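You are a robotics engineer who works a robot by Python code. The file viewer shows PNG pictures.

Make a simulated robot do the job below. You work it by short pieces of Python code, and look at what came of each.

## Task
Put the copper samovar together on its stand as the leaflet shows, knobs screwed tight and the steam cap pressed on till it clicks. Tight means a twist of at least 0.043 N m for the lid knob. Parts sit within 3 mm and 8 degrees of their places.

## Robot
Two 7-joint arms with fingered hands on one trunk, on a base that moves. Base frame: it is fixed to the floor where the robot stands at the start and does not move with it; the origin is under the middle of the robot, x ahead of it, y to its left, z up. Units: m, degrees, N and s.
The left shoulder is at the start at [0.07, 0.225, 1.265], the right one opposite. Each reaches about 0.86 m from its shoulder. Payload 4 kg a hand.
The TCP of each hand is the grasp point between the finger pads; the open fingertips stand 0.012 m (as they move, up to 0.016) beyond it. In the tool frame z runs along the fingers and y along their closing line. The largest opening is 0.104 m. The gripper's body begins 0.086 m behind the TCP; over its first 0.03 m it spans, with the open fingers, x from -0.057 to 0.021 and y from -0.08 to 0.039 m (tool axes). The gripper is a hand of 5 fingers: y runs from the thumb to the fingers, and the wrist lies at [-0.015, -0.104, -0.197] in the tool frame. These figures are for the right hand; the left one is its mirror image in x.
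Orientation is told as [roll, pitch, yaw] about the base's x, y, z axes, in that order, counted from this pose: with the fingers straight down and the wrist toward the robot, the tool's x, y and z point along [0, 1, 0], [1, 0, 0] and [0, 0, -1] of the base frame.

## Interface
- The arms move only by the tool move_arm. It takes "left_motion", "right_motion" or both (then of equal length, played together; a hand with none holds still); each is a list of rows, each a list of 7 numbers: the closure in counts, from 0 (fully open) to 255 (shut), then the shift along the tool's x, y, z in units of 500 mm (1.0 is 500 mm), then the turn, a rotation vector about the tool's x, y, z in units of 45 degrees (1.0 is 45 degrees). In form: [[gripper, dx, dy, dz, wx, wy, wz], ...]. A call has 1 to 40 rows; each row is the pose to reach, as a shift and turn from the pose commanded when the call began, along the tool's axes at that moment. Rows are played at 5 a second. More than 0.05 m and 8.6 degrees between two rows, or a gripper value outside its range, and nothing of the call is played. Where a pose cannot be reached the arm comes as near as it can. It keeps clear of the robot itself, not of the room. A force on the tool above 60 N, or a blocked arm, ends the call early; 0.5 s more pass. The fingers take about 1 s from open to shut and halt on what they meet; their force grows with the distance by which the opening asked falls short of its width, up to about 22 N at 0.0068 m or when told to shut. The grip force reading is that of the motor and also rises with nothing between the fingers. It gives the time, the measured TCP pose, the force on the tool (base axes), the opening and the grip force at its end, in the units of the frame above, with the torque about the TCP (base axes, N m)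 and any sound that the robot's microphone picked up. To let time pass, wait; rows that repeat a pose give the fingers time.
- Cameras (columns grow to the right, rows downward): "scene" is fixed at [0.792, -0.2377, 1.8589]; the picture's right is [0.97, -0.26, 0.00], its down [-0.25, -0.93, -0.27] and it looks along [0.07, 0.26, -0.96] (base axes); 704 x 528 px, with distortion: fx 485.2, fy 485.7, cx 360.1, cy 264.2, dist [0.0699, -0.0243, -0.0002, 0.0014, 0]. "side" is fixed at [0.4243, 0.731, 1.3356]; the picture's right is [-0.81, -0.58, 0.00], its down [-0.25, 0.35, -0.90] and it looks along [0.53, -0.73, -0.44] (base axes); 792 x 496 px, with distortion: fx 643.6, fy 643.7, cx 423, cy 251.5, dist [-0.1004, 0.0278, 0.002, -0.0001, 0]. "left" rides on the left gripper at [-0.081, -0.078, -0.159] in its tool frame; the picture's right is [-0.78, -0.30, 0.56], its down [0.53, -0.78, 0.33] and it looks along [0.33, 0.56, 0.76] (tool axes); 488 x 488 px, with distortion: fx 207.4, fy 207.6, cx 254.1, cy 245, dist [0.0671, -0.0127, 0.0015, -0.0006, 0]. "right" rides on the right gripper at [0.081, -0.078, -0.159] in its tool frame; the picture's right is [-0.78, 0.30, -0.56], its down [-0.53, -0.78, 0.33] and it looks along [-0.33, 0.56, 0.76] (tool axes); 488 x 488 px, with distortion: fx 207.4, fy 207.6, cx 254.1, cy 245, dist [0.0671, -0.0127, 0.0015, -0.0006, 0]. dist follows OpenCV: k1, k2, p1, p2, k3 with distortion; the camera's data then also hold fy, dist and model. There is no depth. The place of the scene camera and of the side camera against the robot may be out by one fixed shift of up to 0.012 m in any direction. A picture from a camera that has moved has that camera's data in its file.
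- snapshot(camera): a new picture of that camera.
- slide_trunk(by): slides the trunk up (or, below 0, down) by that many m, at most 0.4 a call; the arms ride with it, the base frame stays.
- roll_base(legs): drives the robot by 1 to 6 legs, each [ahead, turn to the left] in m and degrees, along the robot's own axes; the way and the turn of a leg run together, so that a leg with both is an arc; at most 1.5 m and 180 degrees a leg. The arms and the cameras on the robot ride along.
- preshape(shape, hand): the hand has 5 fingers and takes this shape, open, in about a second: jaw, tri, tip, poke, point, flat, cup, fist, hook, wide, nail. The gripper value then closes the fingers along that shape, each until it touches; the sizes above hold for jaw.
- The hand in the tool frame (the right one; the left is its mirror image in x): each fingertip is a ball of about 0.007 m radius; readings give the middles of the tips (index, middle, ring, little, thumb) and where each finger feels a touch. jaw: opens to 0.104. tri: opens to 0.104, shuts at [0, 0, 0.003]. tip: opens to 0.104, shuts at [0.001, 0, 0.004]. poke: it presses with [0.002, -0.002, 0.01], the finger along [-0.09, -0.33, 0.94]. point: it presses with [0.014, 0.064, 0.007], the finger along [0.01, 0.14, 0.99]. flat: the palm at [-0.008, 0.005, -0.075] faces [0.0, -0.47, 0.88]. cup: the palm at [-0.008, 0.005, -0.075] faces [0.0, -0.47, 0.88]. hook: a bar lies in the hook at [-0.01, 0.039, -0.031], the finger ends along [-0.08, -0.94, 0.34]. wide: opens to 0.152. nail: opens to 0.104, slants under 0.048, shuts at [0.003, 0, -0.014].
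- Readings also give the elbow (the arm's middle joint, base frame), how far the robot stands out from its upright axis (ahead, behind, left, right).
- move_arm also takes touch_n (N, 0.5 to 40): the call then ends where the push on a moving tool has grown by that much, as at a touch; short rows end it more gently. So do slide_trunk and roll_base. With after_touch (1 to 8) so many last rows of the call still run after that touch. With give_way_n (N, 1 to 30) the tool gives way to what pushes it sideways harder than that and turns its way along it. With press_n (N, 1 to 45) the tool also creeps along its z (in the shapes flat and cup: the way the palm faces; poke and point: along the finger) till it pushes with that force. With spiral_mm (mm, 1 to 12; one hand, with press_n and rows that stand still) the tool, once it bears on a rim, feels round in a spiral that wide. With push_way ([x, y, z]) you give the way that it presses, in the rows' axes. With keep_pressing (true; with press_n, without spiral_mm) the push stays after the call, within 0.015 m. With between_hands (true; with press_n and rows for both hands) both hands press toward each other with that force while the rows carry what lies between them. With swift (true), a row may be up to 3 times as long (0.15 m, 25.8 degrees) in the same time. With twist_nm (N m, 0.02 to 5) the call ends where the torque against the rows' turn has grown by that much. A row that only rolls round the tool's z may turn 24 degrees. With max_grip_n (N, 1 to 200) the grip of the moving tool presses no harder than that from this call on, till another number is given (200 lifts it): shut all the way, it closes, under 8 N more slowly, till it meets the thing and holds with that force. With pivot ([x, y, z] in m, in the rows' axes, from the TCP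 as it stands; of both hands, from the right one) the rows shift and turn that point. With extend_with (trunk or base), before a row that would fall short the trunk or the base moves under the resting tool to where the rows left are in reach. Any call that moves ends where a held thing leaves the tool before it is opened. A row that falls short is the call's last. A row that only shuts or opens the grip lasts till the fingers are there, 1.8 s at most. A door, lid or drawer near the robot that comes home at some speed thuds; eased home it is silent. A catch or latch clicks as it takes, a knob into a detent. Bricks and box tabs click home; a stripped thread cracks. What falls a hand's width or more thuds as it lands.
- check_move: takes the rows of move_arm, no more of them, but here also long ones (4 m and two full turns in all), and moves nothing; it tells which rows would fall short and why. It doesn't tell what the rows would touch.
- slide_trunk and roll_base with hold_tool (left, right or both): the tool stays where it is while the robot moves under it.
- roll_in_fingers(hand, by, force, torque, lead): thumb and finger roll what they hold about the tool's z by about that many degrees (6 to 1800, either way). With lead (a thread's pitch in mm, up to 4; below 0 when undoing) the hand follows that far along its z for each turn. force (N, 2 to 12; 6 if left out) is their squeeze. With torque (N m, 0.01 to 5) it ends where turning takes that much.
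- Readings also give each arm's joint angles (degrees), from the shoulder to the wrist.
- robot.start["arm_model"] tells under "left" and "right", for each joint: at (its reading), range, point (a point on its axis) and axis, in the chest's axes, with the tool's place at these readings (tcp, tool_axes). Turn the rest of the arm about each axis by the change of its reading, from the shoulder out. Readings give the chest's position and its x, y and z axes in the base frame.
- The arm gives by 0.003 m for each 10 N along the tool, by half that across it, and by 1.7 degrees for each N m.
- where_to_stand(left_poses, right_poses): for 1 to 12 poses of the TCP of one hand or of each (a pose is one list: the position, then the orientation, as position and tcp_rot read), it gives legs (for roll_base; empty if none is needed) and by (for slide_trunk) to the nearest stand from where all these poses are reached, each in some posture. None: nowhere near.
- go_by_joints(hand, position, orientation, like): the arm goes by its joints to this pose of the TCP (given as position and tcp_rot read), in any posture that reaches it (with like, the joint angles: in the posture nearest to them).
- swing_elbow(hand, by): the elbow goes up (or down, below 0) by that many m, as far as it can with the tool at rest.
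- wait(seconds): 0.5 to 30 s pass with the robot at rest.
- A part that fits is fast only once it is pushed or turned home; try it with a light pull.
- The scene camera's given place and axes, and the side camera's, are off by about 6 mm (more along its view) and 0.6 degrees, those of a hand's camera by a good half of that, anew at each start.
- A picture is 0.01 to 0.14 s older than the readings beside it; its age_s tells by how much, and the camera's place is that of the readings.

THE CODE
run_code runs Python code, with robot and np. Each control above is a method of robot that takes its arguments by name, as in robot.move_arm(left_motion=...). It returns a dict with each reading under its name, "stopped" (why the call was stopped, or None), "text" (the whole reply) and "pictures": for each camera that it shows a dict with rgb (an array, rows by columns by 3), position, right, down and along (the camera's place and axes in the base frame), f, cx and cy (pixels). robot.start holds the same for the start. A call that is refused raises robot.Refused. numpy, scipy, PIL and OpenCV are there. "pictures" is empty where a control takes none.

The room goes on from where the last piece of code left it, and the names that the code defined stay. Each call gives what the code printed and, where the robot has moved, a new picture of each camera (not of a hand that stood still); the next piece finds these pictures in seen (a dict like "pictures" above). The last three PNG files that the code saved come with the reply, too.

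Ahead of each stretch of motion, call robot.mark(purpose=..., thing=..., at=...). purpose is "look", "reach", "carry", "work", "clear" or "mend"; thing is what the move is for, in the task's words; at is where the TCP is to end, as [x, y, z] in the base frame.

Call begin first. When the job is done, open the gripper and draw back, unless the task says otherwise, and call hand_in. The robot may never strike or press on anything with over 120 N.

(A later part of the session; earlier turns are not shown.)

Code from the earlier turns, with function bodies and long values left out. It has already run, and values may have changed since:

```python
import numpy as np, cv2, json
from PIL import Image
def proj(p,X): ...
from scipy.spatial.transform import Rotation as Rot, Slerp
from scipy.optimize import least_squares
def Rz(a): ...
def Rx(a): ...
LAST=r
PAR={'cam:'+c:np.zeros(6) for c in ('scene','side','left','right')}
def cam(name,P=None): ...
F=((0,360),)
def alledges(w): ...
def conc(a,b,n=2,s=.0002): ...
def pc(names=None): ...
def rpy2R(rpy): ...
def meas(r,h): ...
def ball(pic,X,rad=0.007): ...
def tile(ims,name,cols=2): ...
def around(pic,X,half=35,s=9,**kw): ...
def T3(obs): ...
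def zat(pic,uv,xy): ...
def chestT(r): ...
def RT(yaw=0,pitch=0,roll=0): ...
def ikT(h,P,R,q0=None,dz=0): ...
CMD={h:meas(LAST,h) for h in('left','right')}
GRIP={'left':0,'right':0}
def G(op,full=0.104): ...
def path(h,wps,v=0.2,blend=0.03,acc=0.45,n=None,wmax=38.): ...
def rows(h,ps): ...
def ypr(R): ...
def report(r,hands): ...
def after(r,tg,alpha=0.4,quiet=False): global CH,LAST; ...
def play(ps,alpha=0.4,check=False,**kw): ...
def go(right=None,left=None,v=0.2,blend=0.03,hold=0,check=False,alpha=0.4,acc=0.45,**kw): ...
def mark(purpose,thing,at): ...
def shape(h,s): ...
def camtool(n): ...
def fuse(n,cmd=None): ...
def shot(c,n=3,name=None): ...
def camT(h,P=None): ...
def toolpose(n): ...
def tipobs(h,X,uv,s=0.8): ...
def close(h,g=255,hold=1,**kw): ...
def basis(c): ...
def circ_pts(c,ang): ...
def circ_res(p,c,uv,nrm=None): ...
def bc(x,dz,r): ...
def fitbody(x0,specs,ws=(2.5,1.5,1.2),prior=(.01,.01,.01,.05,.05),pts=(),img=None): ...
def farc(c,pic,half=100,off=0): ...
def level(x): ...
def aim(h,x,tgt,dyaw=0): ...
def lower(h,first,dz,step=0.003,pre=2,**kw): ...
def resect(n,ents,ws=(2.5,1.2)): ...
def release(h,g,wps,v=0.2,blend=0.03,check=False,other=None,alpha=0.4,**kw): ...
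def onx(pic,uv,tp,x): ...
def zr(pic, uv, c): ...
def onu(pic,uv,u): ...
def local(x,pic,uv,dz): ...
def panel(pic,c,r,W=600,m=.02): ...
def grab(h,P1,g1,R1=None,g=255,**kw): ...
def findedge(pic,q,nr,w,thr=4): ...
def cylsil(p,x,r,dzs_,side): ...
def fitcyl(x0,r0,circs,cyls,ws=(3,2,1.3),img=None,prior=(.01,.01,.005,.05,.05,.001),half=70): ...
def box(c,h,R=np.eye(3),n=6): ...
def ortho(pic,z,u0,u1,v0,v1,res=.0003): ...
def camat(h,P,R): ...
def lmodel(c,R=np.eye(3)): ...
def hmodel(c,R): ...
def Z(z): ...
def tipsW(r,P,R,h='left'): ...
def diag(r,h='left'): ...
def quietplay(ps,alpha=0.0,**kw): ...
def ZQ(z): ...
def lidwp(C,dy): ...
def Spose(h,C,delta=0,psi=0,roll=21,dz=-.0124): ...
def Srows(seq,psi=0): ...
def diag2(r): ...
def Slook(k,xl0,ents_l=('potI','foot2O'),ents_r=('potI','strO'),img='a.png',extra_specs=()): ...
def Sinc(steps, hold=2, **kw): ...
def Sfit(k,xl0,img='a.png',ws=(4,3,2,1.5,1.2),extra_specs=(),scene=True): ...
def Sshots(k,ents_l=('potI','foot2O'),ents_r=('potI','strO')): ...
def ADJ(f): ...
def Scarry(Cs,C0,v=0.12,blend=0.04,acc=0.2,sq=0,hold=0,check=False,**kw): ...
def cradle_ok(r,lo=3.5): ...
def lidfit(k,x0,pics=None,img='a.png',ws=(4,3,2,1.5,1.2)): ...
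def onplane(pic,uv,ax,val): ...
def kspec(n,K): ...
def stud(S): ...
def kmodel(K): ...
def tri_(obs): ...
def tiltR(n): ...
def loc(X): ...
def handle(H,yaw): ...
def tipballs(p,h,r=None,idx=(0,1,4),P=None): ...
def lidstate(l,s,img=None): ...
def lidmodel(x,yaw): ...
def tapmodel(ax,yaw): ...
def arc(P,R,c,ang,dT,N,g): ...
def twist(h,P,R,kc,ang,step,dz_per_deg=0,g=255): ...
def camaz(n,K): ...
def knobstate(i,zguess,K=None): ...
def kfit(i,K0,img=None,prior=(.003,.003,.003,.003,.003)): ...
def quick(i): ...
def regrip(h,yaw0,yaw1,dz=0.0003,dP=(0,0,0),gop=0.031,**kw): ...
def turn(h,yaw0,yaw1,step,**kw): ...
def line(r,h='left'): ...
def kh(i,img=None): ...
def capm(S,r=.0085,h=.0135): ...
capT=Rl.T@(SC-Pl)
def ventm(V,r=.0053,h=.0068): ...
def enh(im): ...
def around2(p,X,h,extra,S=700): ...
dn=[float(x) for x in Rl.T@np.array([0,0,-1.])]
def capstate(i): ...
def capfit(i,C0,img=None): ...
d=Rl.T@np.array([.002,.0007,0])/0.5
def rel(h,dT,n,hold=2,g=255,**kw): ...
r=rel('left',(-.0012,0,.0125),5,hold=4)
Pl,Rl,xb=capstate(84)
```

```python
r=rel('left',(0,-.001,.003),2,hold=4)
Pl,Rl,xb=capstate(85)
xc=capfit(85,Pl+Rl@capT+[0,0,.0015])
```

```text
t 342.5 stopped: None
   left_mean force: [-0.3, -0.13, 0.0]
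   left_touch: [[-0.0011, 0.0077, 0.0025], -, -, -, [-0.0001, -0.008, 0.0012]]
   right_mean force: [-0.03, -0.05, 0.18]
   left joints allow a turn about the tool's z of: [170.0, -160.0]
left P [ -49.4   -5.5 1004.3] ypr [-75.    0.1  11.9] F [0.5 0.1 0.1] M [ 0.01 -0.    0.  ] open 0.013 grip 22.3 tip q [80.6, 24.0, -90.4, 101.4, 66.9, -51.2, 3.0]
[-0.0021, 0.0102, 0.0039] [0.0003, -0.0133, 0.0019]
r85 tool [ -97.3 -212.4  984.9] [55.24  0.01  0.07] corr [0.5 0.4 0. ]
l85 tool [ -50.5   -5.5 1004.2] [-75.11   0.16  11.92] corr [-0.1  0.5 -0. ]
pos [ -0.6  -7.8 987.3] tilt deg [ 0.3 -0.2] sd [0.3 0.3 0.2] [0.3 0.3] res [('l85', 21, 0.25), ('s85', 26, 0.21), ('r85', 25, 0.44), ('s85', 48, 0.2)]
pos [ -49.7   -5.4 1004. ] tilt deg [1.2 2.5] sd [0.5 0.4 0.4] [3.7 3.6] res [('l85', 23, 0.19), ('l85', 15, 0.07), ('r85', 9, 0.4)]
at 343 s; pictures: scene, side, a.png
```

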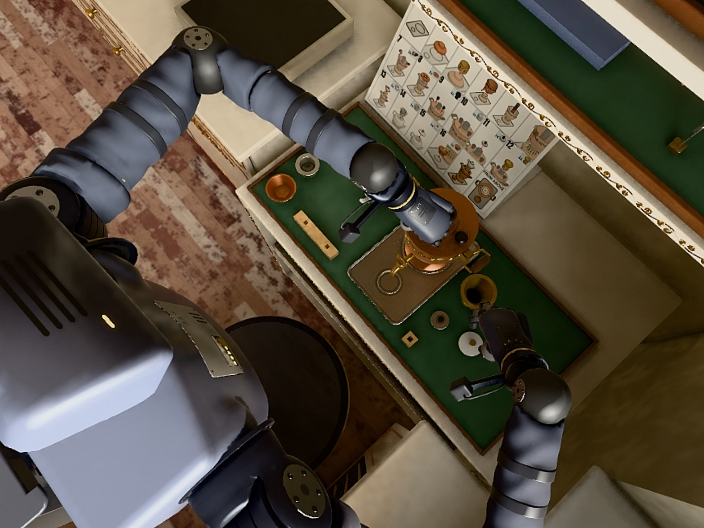

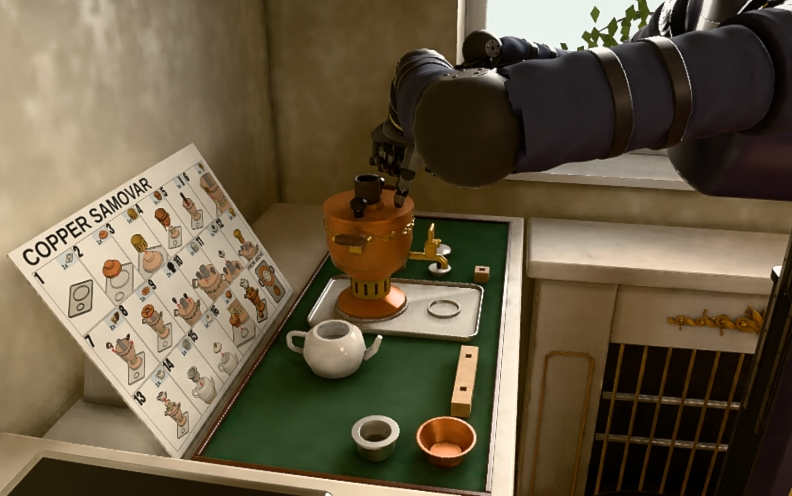

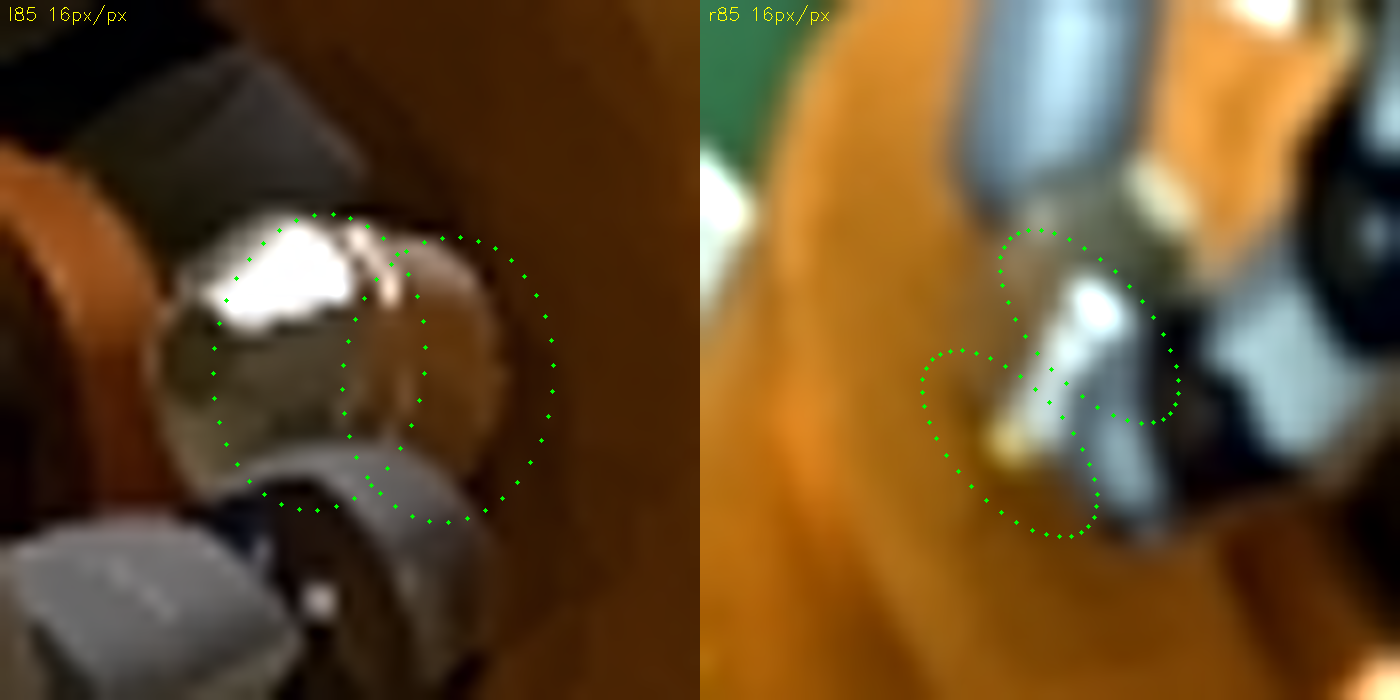

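```python
mark('mend','steam cap',Pl+[0,0,.007])
r=rel('left',(0,0,.007),2,hold=0,max_grip_n=14)
Pl,Rl,xb=capstate(86)
xc=capfit(86,Pl+Rl@capT+[0,0,.0015])
def kfit1(pics,K0):
    sp=[]
    for n in pics:
        a=camaz(n,K0)
        sp+=[(0,.0072,n,F,dict(thr=2)),(-.027,.0071,n,((a-70,a+70),),dict(thr=3)),(-.0043,.0117,n,((a+100,a+260),),dict(thr=3))]
    return fitbody(np.r_[K0,0,0],sp,ws=(2,1.5,1.2),prior=(.003,.003,.001,.002,.002))
ka=kfit1(['l86','s86'],xb[:3]+[.0015,.049,.027]);kb=kfit1(['r86'],xb[:3]+[-.0015,-.049,.027])
dk=ka[:3]-kb[:3];yawl=np.degrees(np.arctan2(-dk[0],dk[1]));print('lid yaw',yawl,np.linalg.norm(dk),(ka[:3]+kb[:3])/2)
VT=xb[:3]+Rz(yawl)@np.array([-.0490,0,.0068]);print(VT)
ex=capm(xc[:3],.0087,.0116)+ventm(VT,.0048)
tile([around2('l86',VT+[0,0,.004],18,ex),around2('r86',VT+[0,0,.004],18,ex),around2('s86',VT,12,ex),around2('l86',ka[:3]-[0,0,.012],28,kmodel(ka[:3])),around2('r86',kb[:3]-[0,0,.012],20,kmodel(kb[:3]))],'b.png',3)
```

```text
t 343.4 stopped: None
   left_touch: [[-0.0102, 0.0057, 0.0018], -, -, -, [0.0021, -0.0025, 0.0003]]
   left joints allow a turn about the tool's z of: [170.0, -160.0]
left P [ -49.3   -6.  1011. ] ypr [-75.    0.1  11.9] F [0.7 0.1 0.3] M [ 0.02 -0.01 -0.03] open 0.0118 grip 6.8 tip q [81.2, 23.9, -89.9, 101.6, 67.7, -51.9, 3.0]
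[-0.0139, 0.0067, 0.0027] [0.0057, -0.0069, 0.0]
r86 tool [ -97.3 -212.5  984.9] [55.23  0.01  0.07] corr [0.5 0.3 0.1]
l86 tool [ -50.    -6.1 1011.2] [-75.15   0.15  11.9 ] corr [-0.3  0.1  0.2]
pos [ -0.5  -7.5 987.4] tilt deg [ 0.4 -0.3] sd [0.3 0.4 0.2] [0.3 0.3] res [('l86', 22, 0.38), ('s86', 27, 0.18), ('r86', 24, 0.35), ('s86', 48, 0.21)]
pos [ -46.1   -6.2 1008.7] tilt deg [0.2 0.1] sd [0.7 0.3 0.5] [3.  2.6] res [('l86', 22, 0.17), ('l86', 11, 0.4), ('r86', 7, 0.21)]
pos [   2.1   40.8 1014.8] tilt deg [-0. -0.] sd [0.2 0.2 0.2] [0.1 0.1] res [('l86', 47, 0.32), ('l86', 19, 0.51), ('l86', 21, 0.61), ('s86', 43, 0.16), ('s86', 19, 0.24), ('s86', 14, 0.14)]
pos [  -3.1  -56.  1014.7] tilt deg [-0. -0.] sd [1.2 1.  0.8] [0.2 0.1] res [('r86', 45, 0.15), ('r86', 19, 0.03), ('r86', 15, 0.24)]
lid yaw -3.091650410308878 0.09693639764582579 [-0.0005 -0.0076  1.0147]
[-0.0494 -0.0049  0.9942]
at 343 s; pictures: scene, left, side, a.png
```

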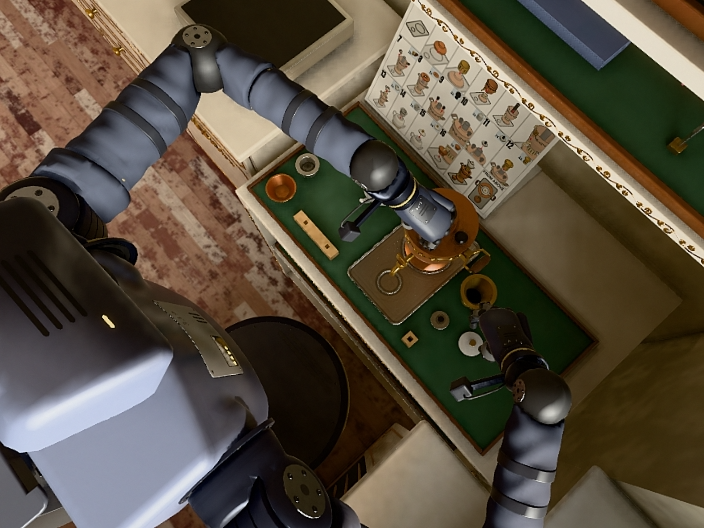

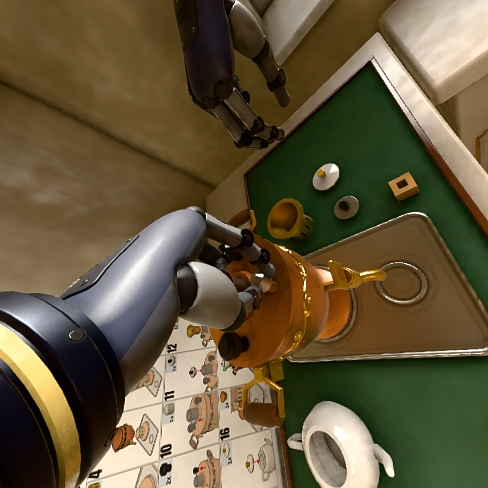

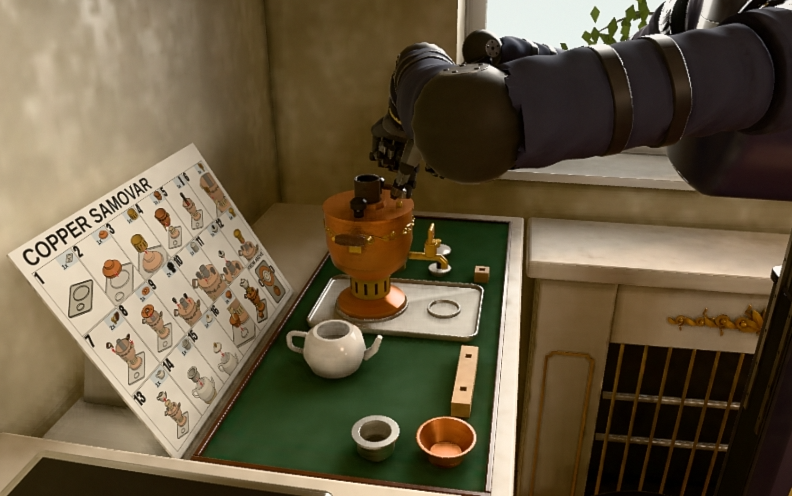

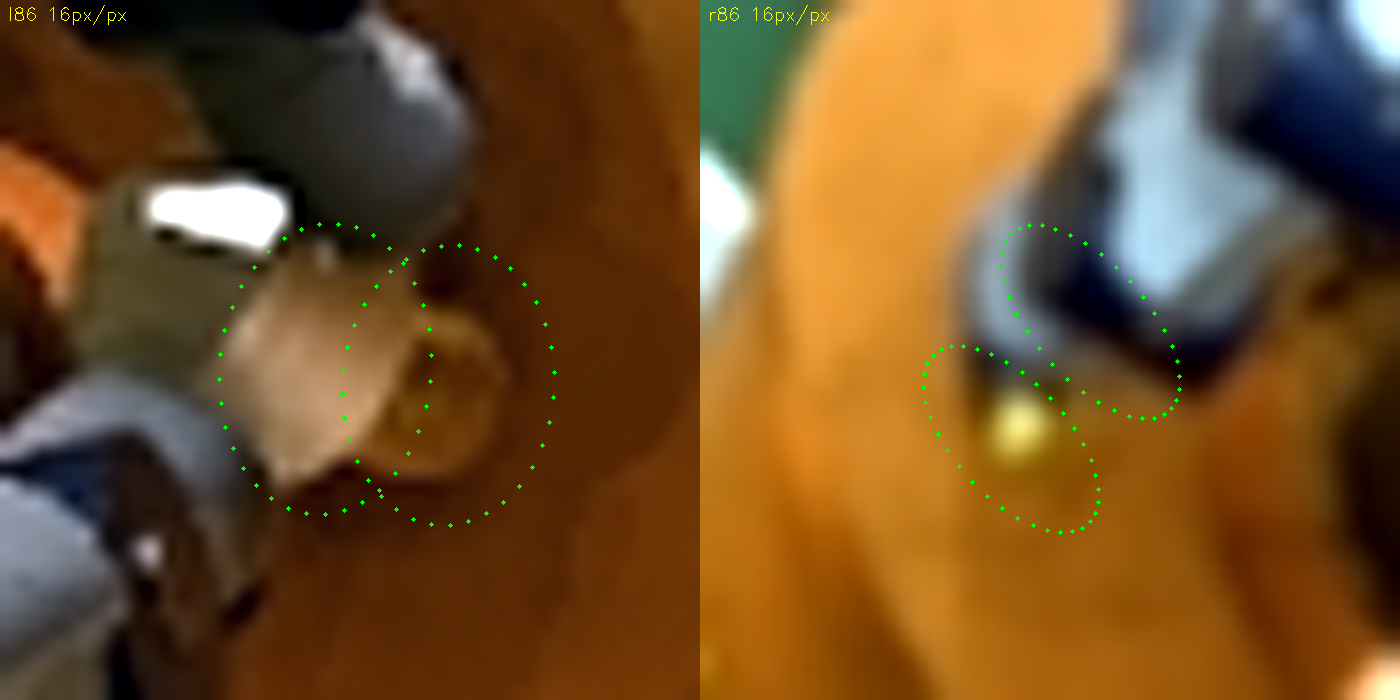

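```python
for c,n in [('left','l87'),('right','r87'),('side','s87'),('scene','c87')]: shot(c,8,n)
PAR['pic:l87']=PAR['pic:l86'].copy();PAR['pic:r87']=PAR['pic:r86'].copy()
X=np.array([-.050,-.006,1.004])
ex=ventm(VT,.0048)
tile([around2('l86',X,35,ex),around2('l87',X,35,ex),around2('r87',X,30,ex),around2('s87',X,22,ex)],'a.png',2)
print(LAST['text'])
```

```text
t: 343.4
left_position: [0.9855, 0.0123, 1.011]
left_tcp_rot: [11.9, 0.1, -48.8]
left_force: [0.6, 0.4, 0.3]
left_torque: [0.02, 0.0, -0.03]
left_opening: 0.0118
left_gripper_force: 6.8
left_shape: tip
left_fingertips: [[-0.0139, 0.0067, 0.0027], [0.0084, -0.0018, -0.0584], [0.0245, -0.0044, -0.0652], [0.0372, -0.005, -0.0705], [0.0057, -0.0069, 0.0]]
left_touch: [[-0.0102, 0.0057, 0.0018], -, -, -, [0.0021, -0.0025, 0.0003]]
left_joint angles: [81.2, 23.9, -89.9, 101.6, 67.7, -51.9, 3.0]
left_elbow: [0.6855, 0.3015, 1.2214]
right_position: [1.0332, -0.1939, 0.9845]
right_tcp_rot: [0.1, 0.0, 81.4]
right_force: [-0.5, 0.8, -0.2]
right_torque: [0.02, 0.03, 0.0]
right_opening: 0.0297
right_gripper_force: 0.0
right_shape: tri
right_fingertips: [[0.0086, 0.0218, 0.0042], [-0.0083, 0.0228, 0.0041], [-0.0252, -0.0075, -0.056], [-0.0365, -0.0081, -0.0617], [0.0004, -0.0229, 0.0034]]
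right_joint angles: [22.6, 60.4, -22.9, 115.5, 79.0, -68.8, -21.1]
right_elbow: [0.8699, -0.557, 1.1177]
left joints allow a turn about the tool's z of: [170.0, -160.0]
trunk travel left (down, up): [-0.763, 0.177]
robot x, y, heading: [0.5053, -0.1709, 26.8]
stands out: [0.56, 0.27, 0.398, 0.589]
chest position: [0.5051, -0.173, 1.2675]
chest axes: [[0.892, 0.452, -0.0002], [-0.452, 0.892, 0.0001], [0.0002, 0.0, 1.0]]
at 343 s; pictures: a.png
```

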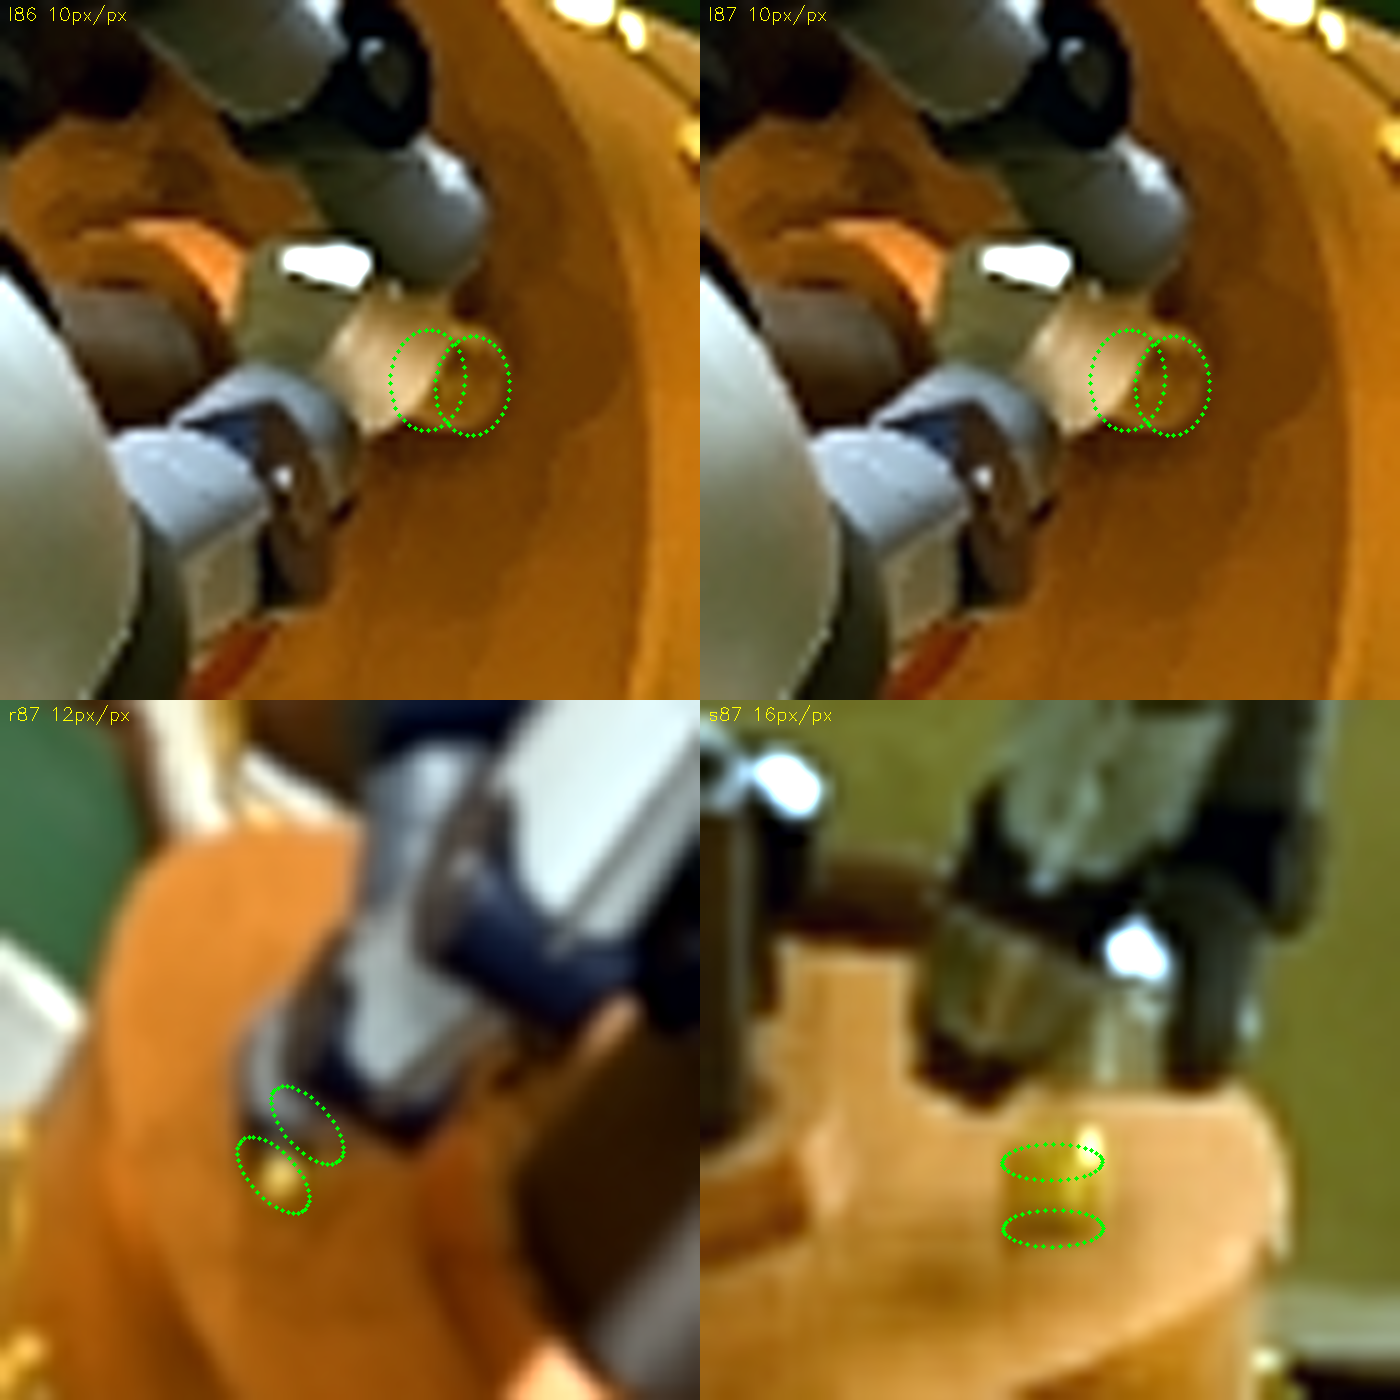

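```python
p=cam('l87');u0,v0=[int(a)-35 for a in proj(p,X)]
def cp(x,y): return (u0+(x+.5)/10-.5,v0+(y+.5)/10-.5)
top=np.array([cp(*q) for q in[(237,330),(238,300),(245,270),(262,250),(290,241),(330,243)]])
bot=np.array([cp(*q) for q in[(451,305),(447,335),(438,365),(420,398),(395,422),(368,436)]])
near=np.array([cp(*q) for q in[(372,275),(362,300),(345,325),(325,345)]])
mid=Pl+Rl@np.array([-.0041,-.0001,.0013]);print(mid)
def f(x):
    n=np.array([x[3],x[4],1.]);n/=np.linalg.norm(n);d=mid-x[:3];off=d-(d@n)*n
    return np.concatenate([circ_res(p,bc(x,0,.0087),top),circ_res(p,bc(x,0,.0087),near)*.6,circ_res(p,bc(x,-.0116,.0087),bot),off/.0007,[(d@n+.004)/.003],x[3:]/.5])
s_=least_squares(f,np.r_[mid+[0,-.001,.003],0,-.2],x_scale=[.001]*3+[.05]*2);xc=s_.x
print(xc[:3]*1e3,np.degrees(np.arctan(xc[3:])),np.abs(s_.fun).round(1),'bottom',bc(xc,-.0116,0)[:3]*1e3)
ex=[bc(xc,0,.0087),bc(xc,-.0116,.0087)]+ventm(VT,.0048)
tile([around2('l87',X,25,ex),around2('r87',X,25,ex),around2('s87',X,18,ex)],'a.png',3)
```

```text
[-0.0536 -0.0069  1.0091]
[ -52.5768   -8.3236 1015.9025] [  7.3017 -10.451 ] [0.4 0.  0.5 0.  1.4 1.  1.4 0.8 0.1 0.7 0.2 0.2 0.4 0.7 0.9 0.2 0.3 0.2 0.1 1.  0.3 0.4] bottom [ -54.0271   -6.2359 1004.5845]
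at 343 s; pictures: none, as the robot has not moved
```

View /workdir/runs/start0/a.png

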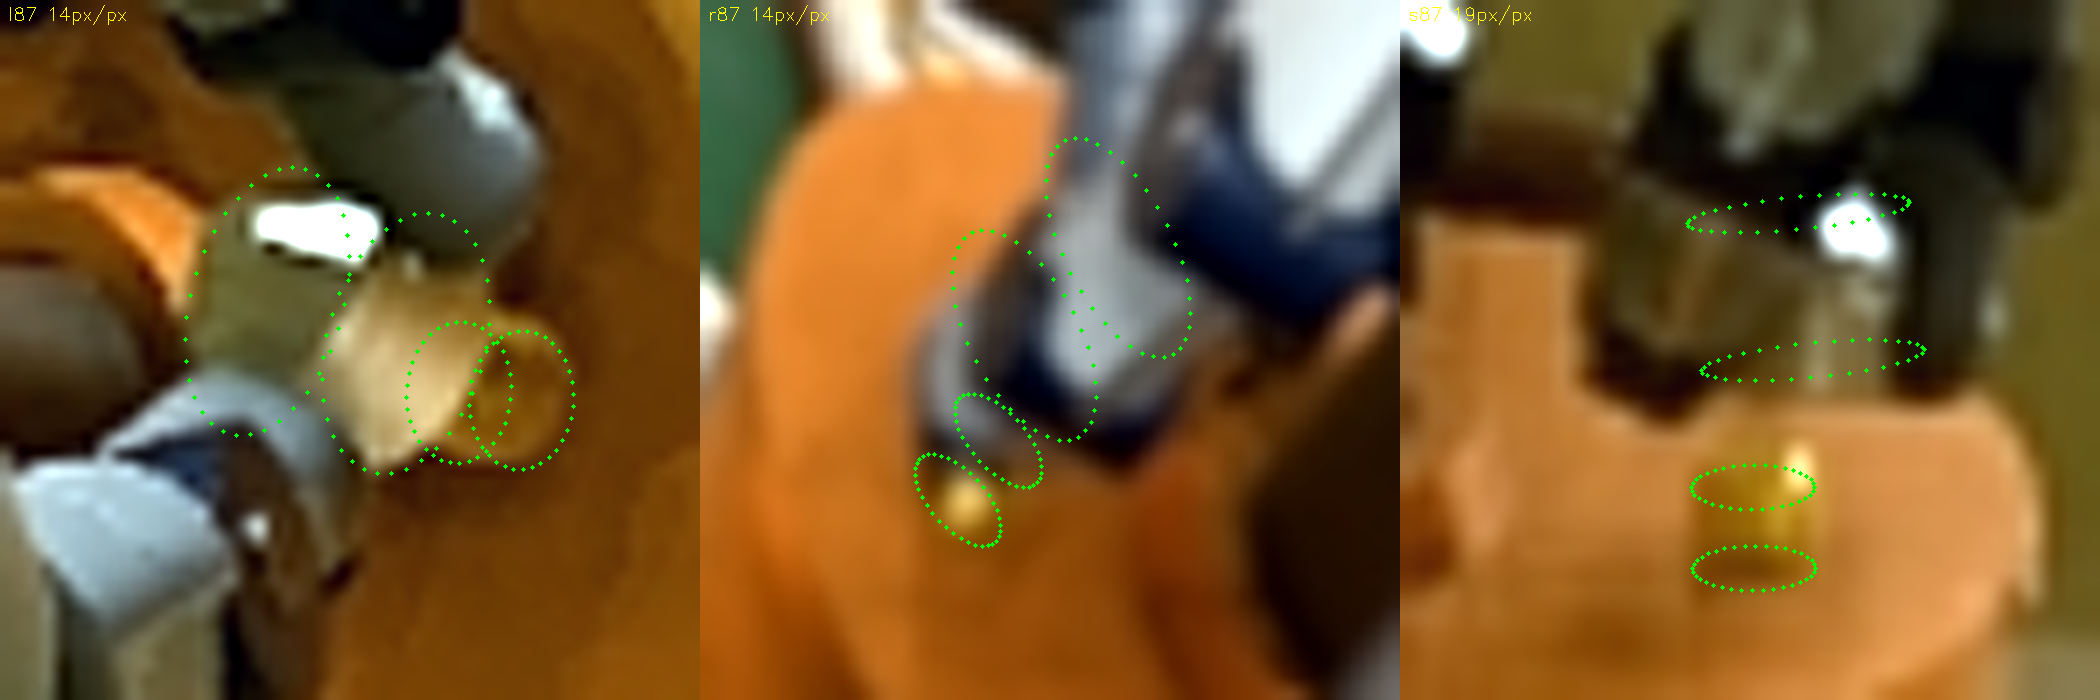

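```python
im=around2('l87',X,17,[],S=1020);im2=around2('s87',X,12,[],S=1020)
for a in (im,im2):
    for k in range(0,1020,100):
        for j in range(0,1020,100): cv2.circle(a,(k,j),2,(0,255,255),-1)
Image.fromarray(np.hstack([im,im2])).save('b.png')
```

```text
at 343 s; pictures: none, as the robot has not moved
```

View /workdir/runs/start0/b.png

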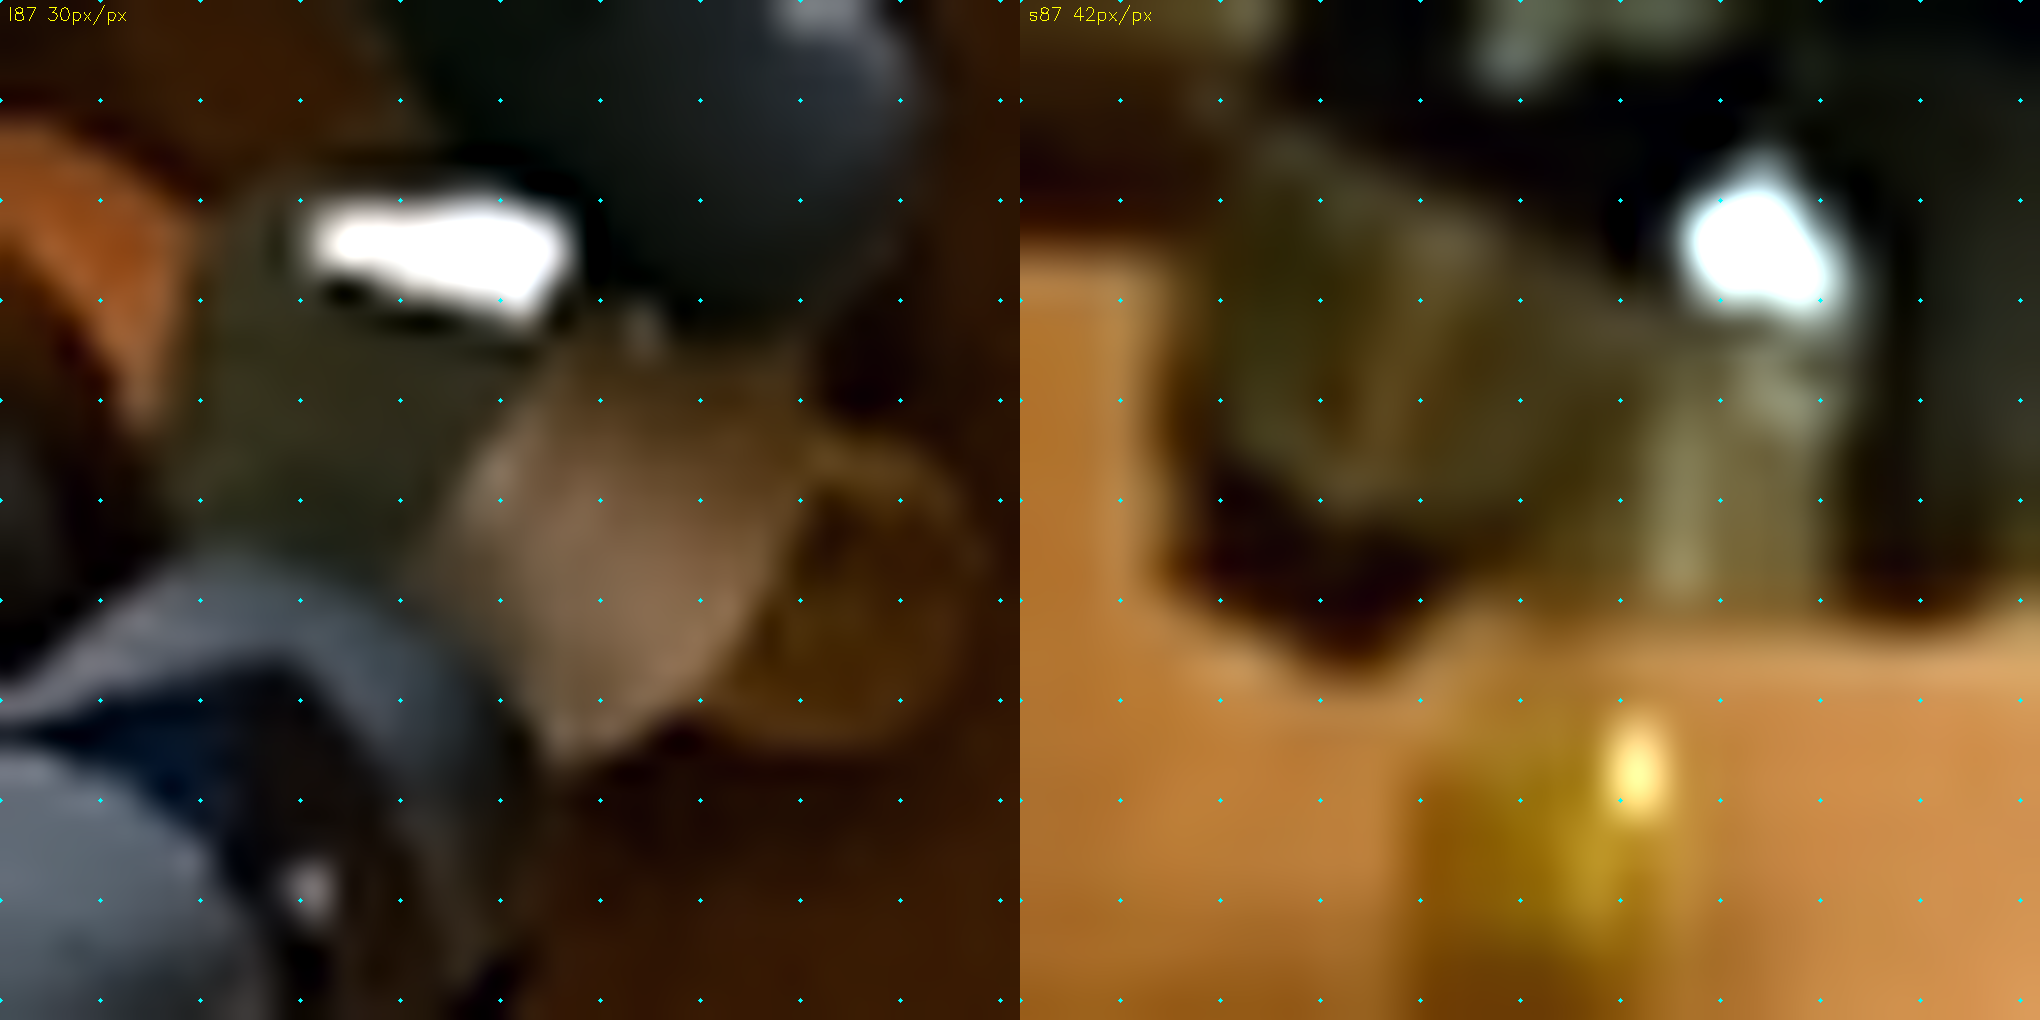

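```python
ps_=cam('s87')
u0,v0=[int(a)-17 for a in proj(p,X)];us,vs=[int(a)-12 for a in proj(ps_,X)]
cp=lambda x,y:(u0+(x+.5)/30-.5,v0+(y+.5)/30-.5)
cs=lambda x,y:(us+(x-1020+.5)/42.5-.5,vs+(y+.5)/42.5-.5)
near=np.array([cp(*q) for q in[(572,250),(545,335),(470,455),(400,570),(500,185)]])
bot=np.array([cp(*q) for q in[(815,440),(792,540),(745,630),(680,705),(570,772)]])
apex=np.array(cp(215,215))
sb=np.array([cs(*q) for q in[(1620,632),(1700,632),(1780,628)]])
def f(x):
    n=np.array([x[3],x[4],1.]);n/=np.linalg.norm(n);d=mid-x[:3];off=d-(d@n)*n
    return np.concatenate([circ_res(p,bc(x,0,.0087),near),circ_res(p,bc(x,-.0116,.0087),bot),(proj(p,bc(x,x[5],0)[:3])-apex)*.7,circ_res(ps_,bc(x,-.0116,.0087),sb),off/.001,[(d@n+.005)/.004,(x[5]-.0045)/.0015],x[3:5]/2])
best=None
for tu in(0,.15,.3):
  for tv in(-.3,-.5):
    s_=least_squares(f,np.r_[mid+[0,-.002,.004],tu,tv,.0045],x_scale=[.001]*3+[.05]*2+[.001])
    if best is None or s_.cost<best.cost: best=s_
xc=best.x;n=np.array([xc[3],xc[4],1.]);n/=np.linalg.norm(n)
print(xc[:3]*1e3,np.degrees(np.arctan(xc[3:5])),xc[5],np.degrees(np.arccos(n[2])),np.abs(best.fun).round(1),'bottom',bc(xc,-.0116,0)[:3]*1e3)
ex=[bc(xc,0,.0087),bc(xc,-.0116,.0087),bc(xc,xc[5],.0005)]+ventm(VT+[0,0,.002],.0048,.0088)
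ft=np.array(LAST['left_fingertips'])
tile([around2(q,X,h,ex+[ball(q,Pl+Rl@ft[0]),ball(q,Pl+Rl@ft[4])]) for q,h in[('l87',25),('r87',25),('s87',18)]],'a.png',3)
print([(Pl+Rl@ft[i])*1e3 for i in(0,4)])
```

```text
[ -52.3738   -9.6918 1014.0961] [ -0.9401 -33.7048] 0.005785797309549232 33.71279513896888 [0.2 0.1 0.2 1.5 1.4 0.1 0.5 0.5 0.6 1.1 0.5 0.7 0.4 0.3 0.3 1.4 0.4 0.3 0.2 0.9 0.  0.3] bottom [ -52.2154   -3.2554 1004.4469]
[array([ -60.8983,  -15.8685, 1005.7219]), array([ -46.3804,    2.0335, 1012.4419])]
at 343 s; pictures: none, as the robot has not moved
```

View /workdir/runs/start0/a.png

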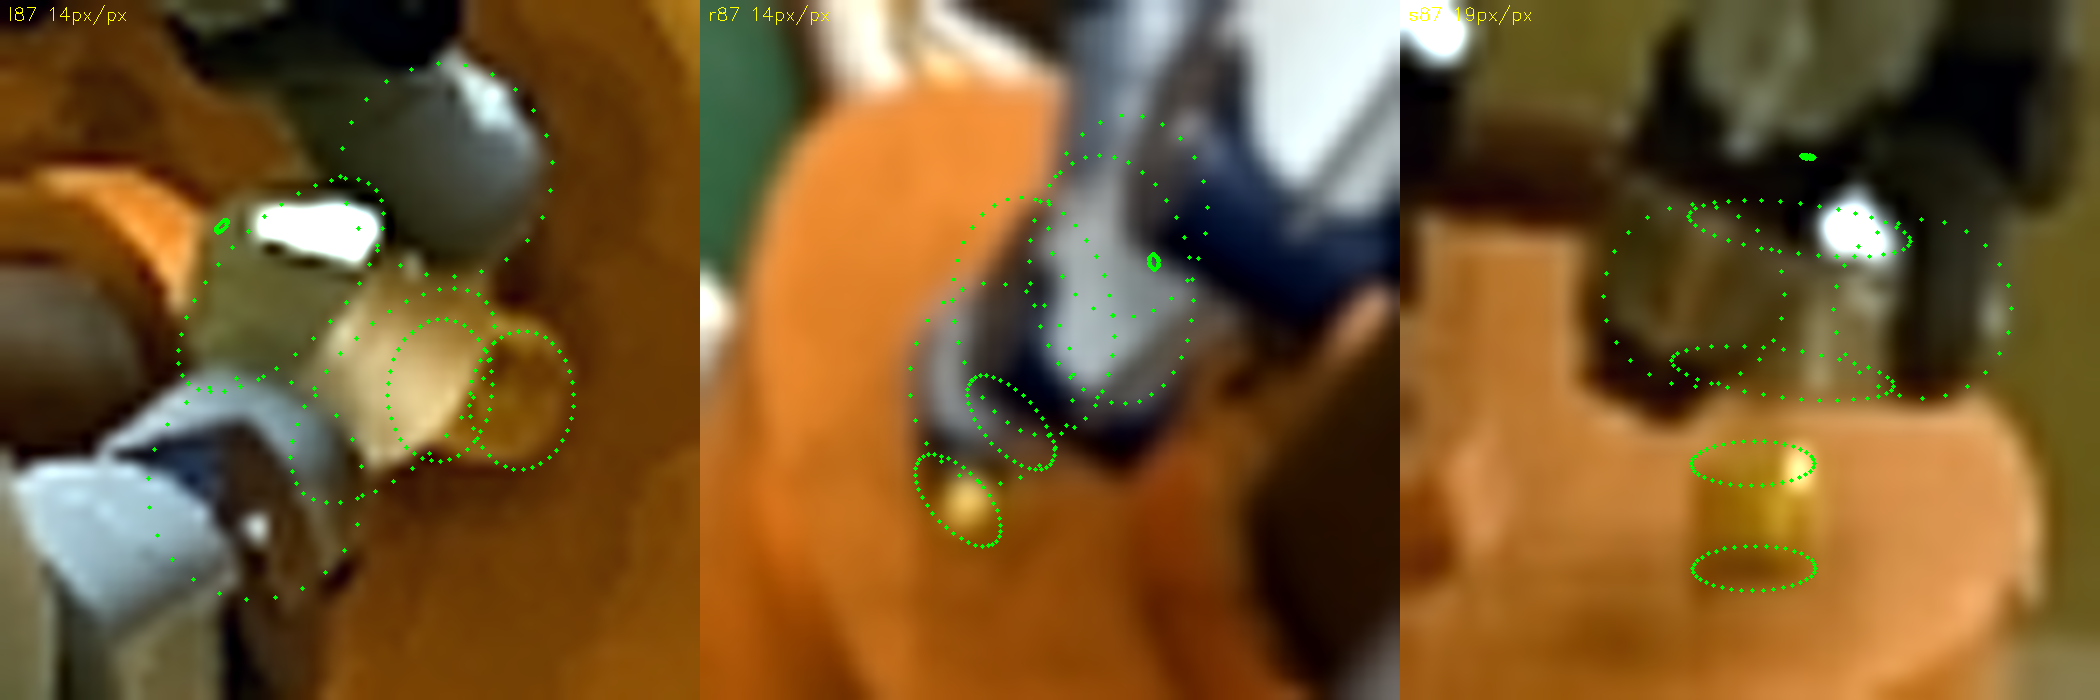

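```python
CMD['left']=(Pl,Rl);GRIP['left']=255
B0=bc(xc,-.0116,0)[:3];VT2=np.array([-.0494,-.0049,.9965])
ax=np.cross(n,[0,0,1.]);ang=np.arccos(n[2])*0.93;ax/=np.linalg.norm(ax)
B1=np.r_[VT2[:2],1.0003]
ps=[]
for s in(.15,.38,.62,.85,1):
    D=Rot.from_rotvec(ax*ang*s).as_matrix();ps.append((B0+(B1-B0)*s+D@(Pl-B0),D@Rl,255))
print(ps[-1][0],ypr(ps[-1][1]))
play({'left':ps},check=True)
nT=Rl.T@n;BT=Rl.T@(B0-Pl)
```

```text
[-0.0471 -0.0038  1.0075] [-72.579  -29.8164   2.2333]
every row is in reach
left fingertips at the last pose, as now bent (base frame): [[0.982, 0.001, 1.008], [0.969, 0.043, 1.058], [0.977, 0.058, 1.063], [0.983, 0.069, 1.068], [0.987, 0.025, 1.004]]
at 343 s; pictures: scene, side
```

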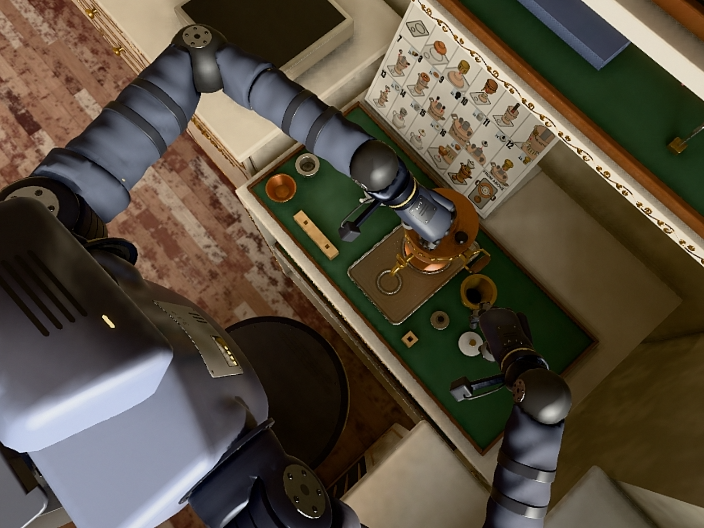

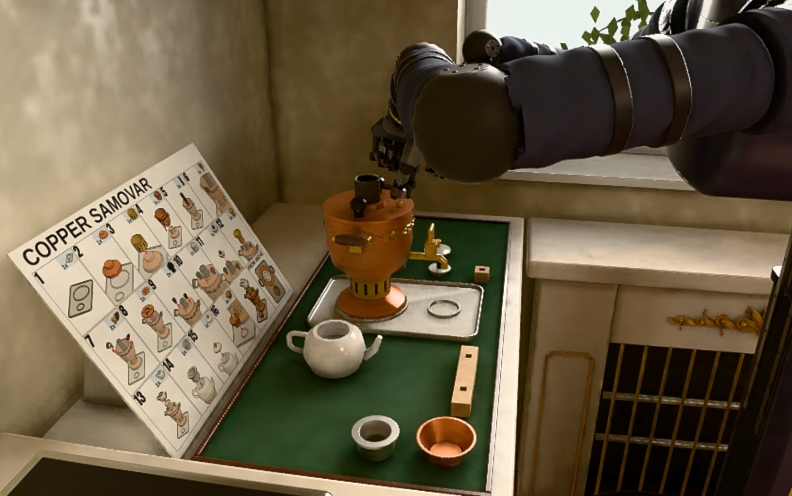

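```python
mark('mend','steam cap',ps[-1][0])
r=play({'left':ps},0.0);print(r['left_fingertips'])
for c,n_ in [('left','l88'),('right','r88'),('side','s88')]: shot(c,6,n_)
resect('r88',['dampO','tlidO','ringS','strO','bowlO'])
Pl,Rl=resect('l88',['ringS',('lid3O',[(90,280)])])
B=Pl+Rl@BT;nn=Rl@nT;xq=np.r_[B+.0116*nn,nn[:2]/nn[2]];print(B,np.degrees(xq[3:]))
ex=[bc(xq,0,.0087),bc(xq,-.0116,.0087),bc(xq,.0055,.0005)]+ventm(VT2,.0048,.0088)
X=np.array([-.0494,-.005,1.002])
tile([around2(q,X,h,e) for e in (ex,[]) for q,h in[('l88',22),('r88',22),('s88',16)]],'a.png',3)
```

```text
left miss mm [0.4 0.6 1. ] deg [-0.32 -0.25  0.16]
t 344.9 stopped: None
   left_touch: [[0.001, 0.0073, 0.0032], -, -, -, [0.0089, -0.0078, 0.0019]]
   left joints allow a turn about the tool's z of: [0.0, 0.0]
left P [ -46.7   -3.2 1008.5] ypr [-72.5 -30.2   2.4] F [0.  0.5 0.2] M [-0.02 -0.02  0.  ] open 0.0109 grip 6.6 tip q [66.1, 37.0, -84.6, 102.9, 84.8, -18.7, -18.9]
[[-0.0015, 0.0095, 0.0038], [0.0084, -0.0018, -0.0584], [0.0245, -0.0044, -0.0652], [0.0372, -0.005, -0.0705], [0.0107, -0.0122, 0.0023]]
r88 tool [ -97.4 -212.4  984.8] [55.23  0.02  0.07] corr [0.3 0.4 0.1]
l88 tool [ -46.7   -2.9 1006.5] [-72.52 -30.23   2.38] corr [ 0.   1.3 -1. ]
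[-0.0489 -0.0041  0.9993] [-0.2959 -2.0077]
at 345 s; pictures: scene, left, side
```

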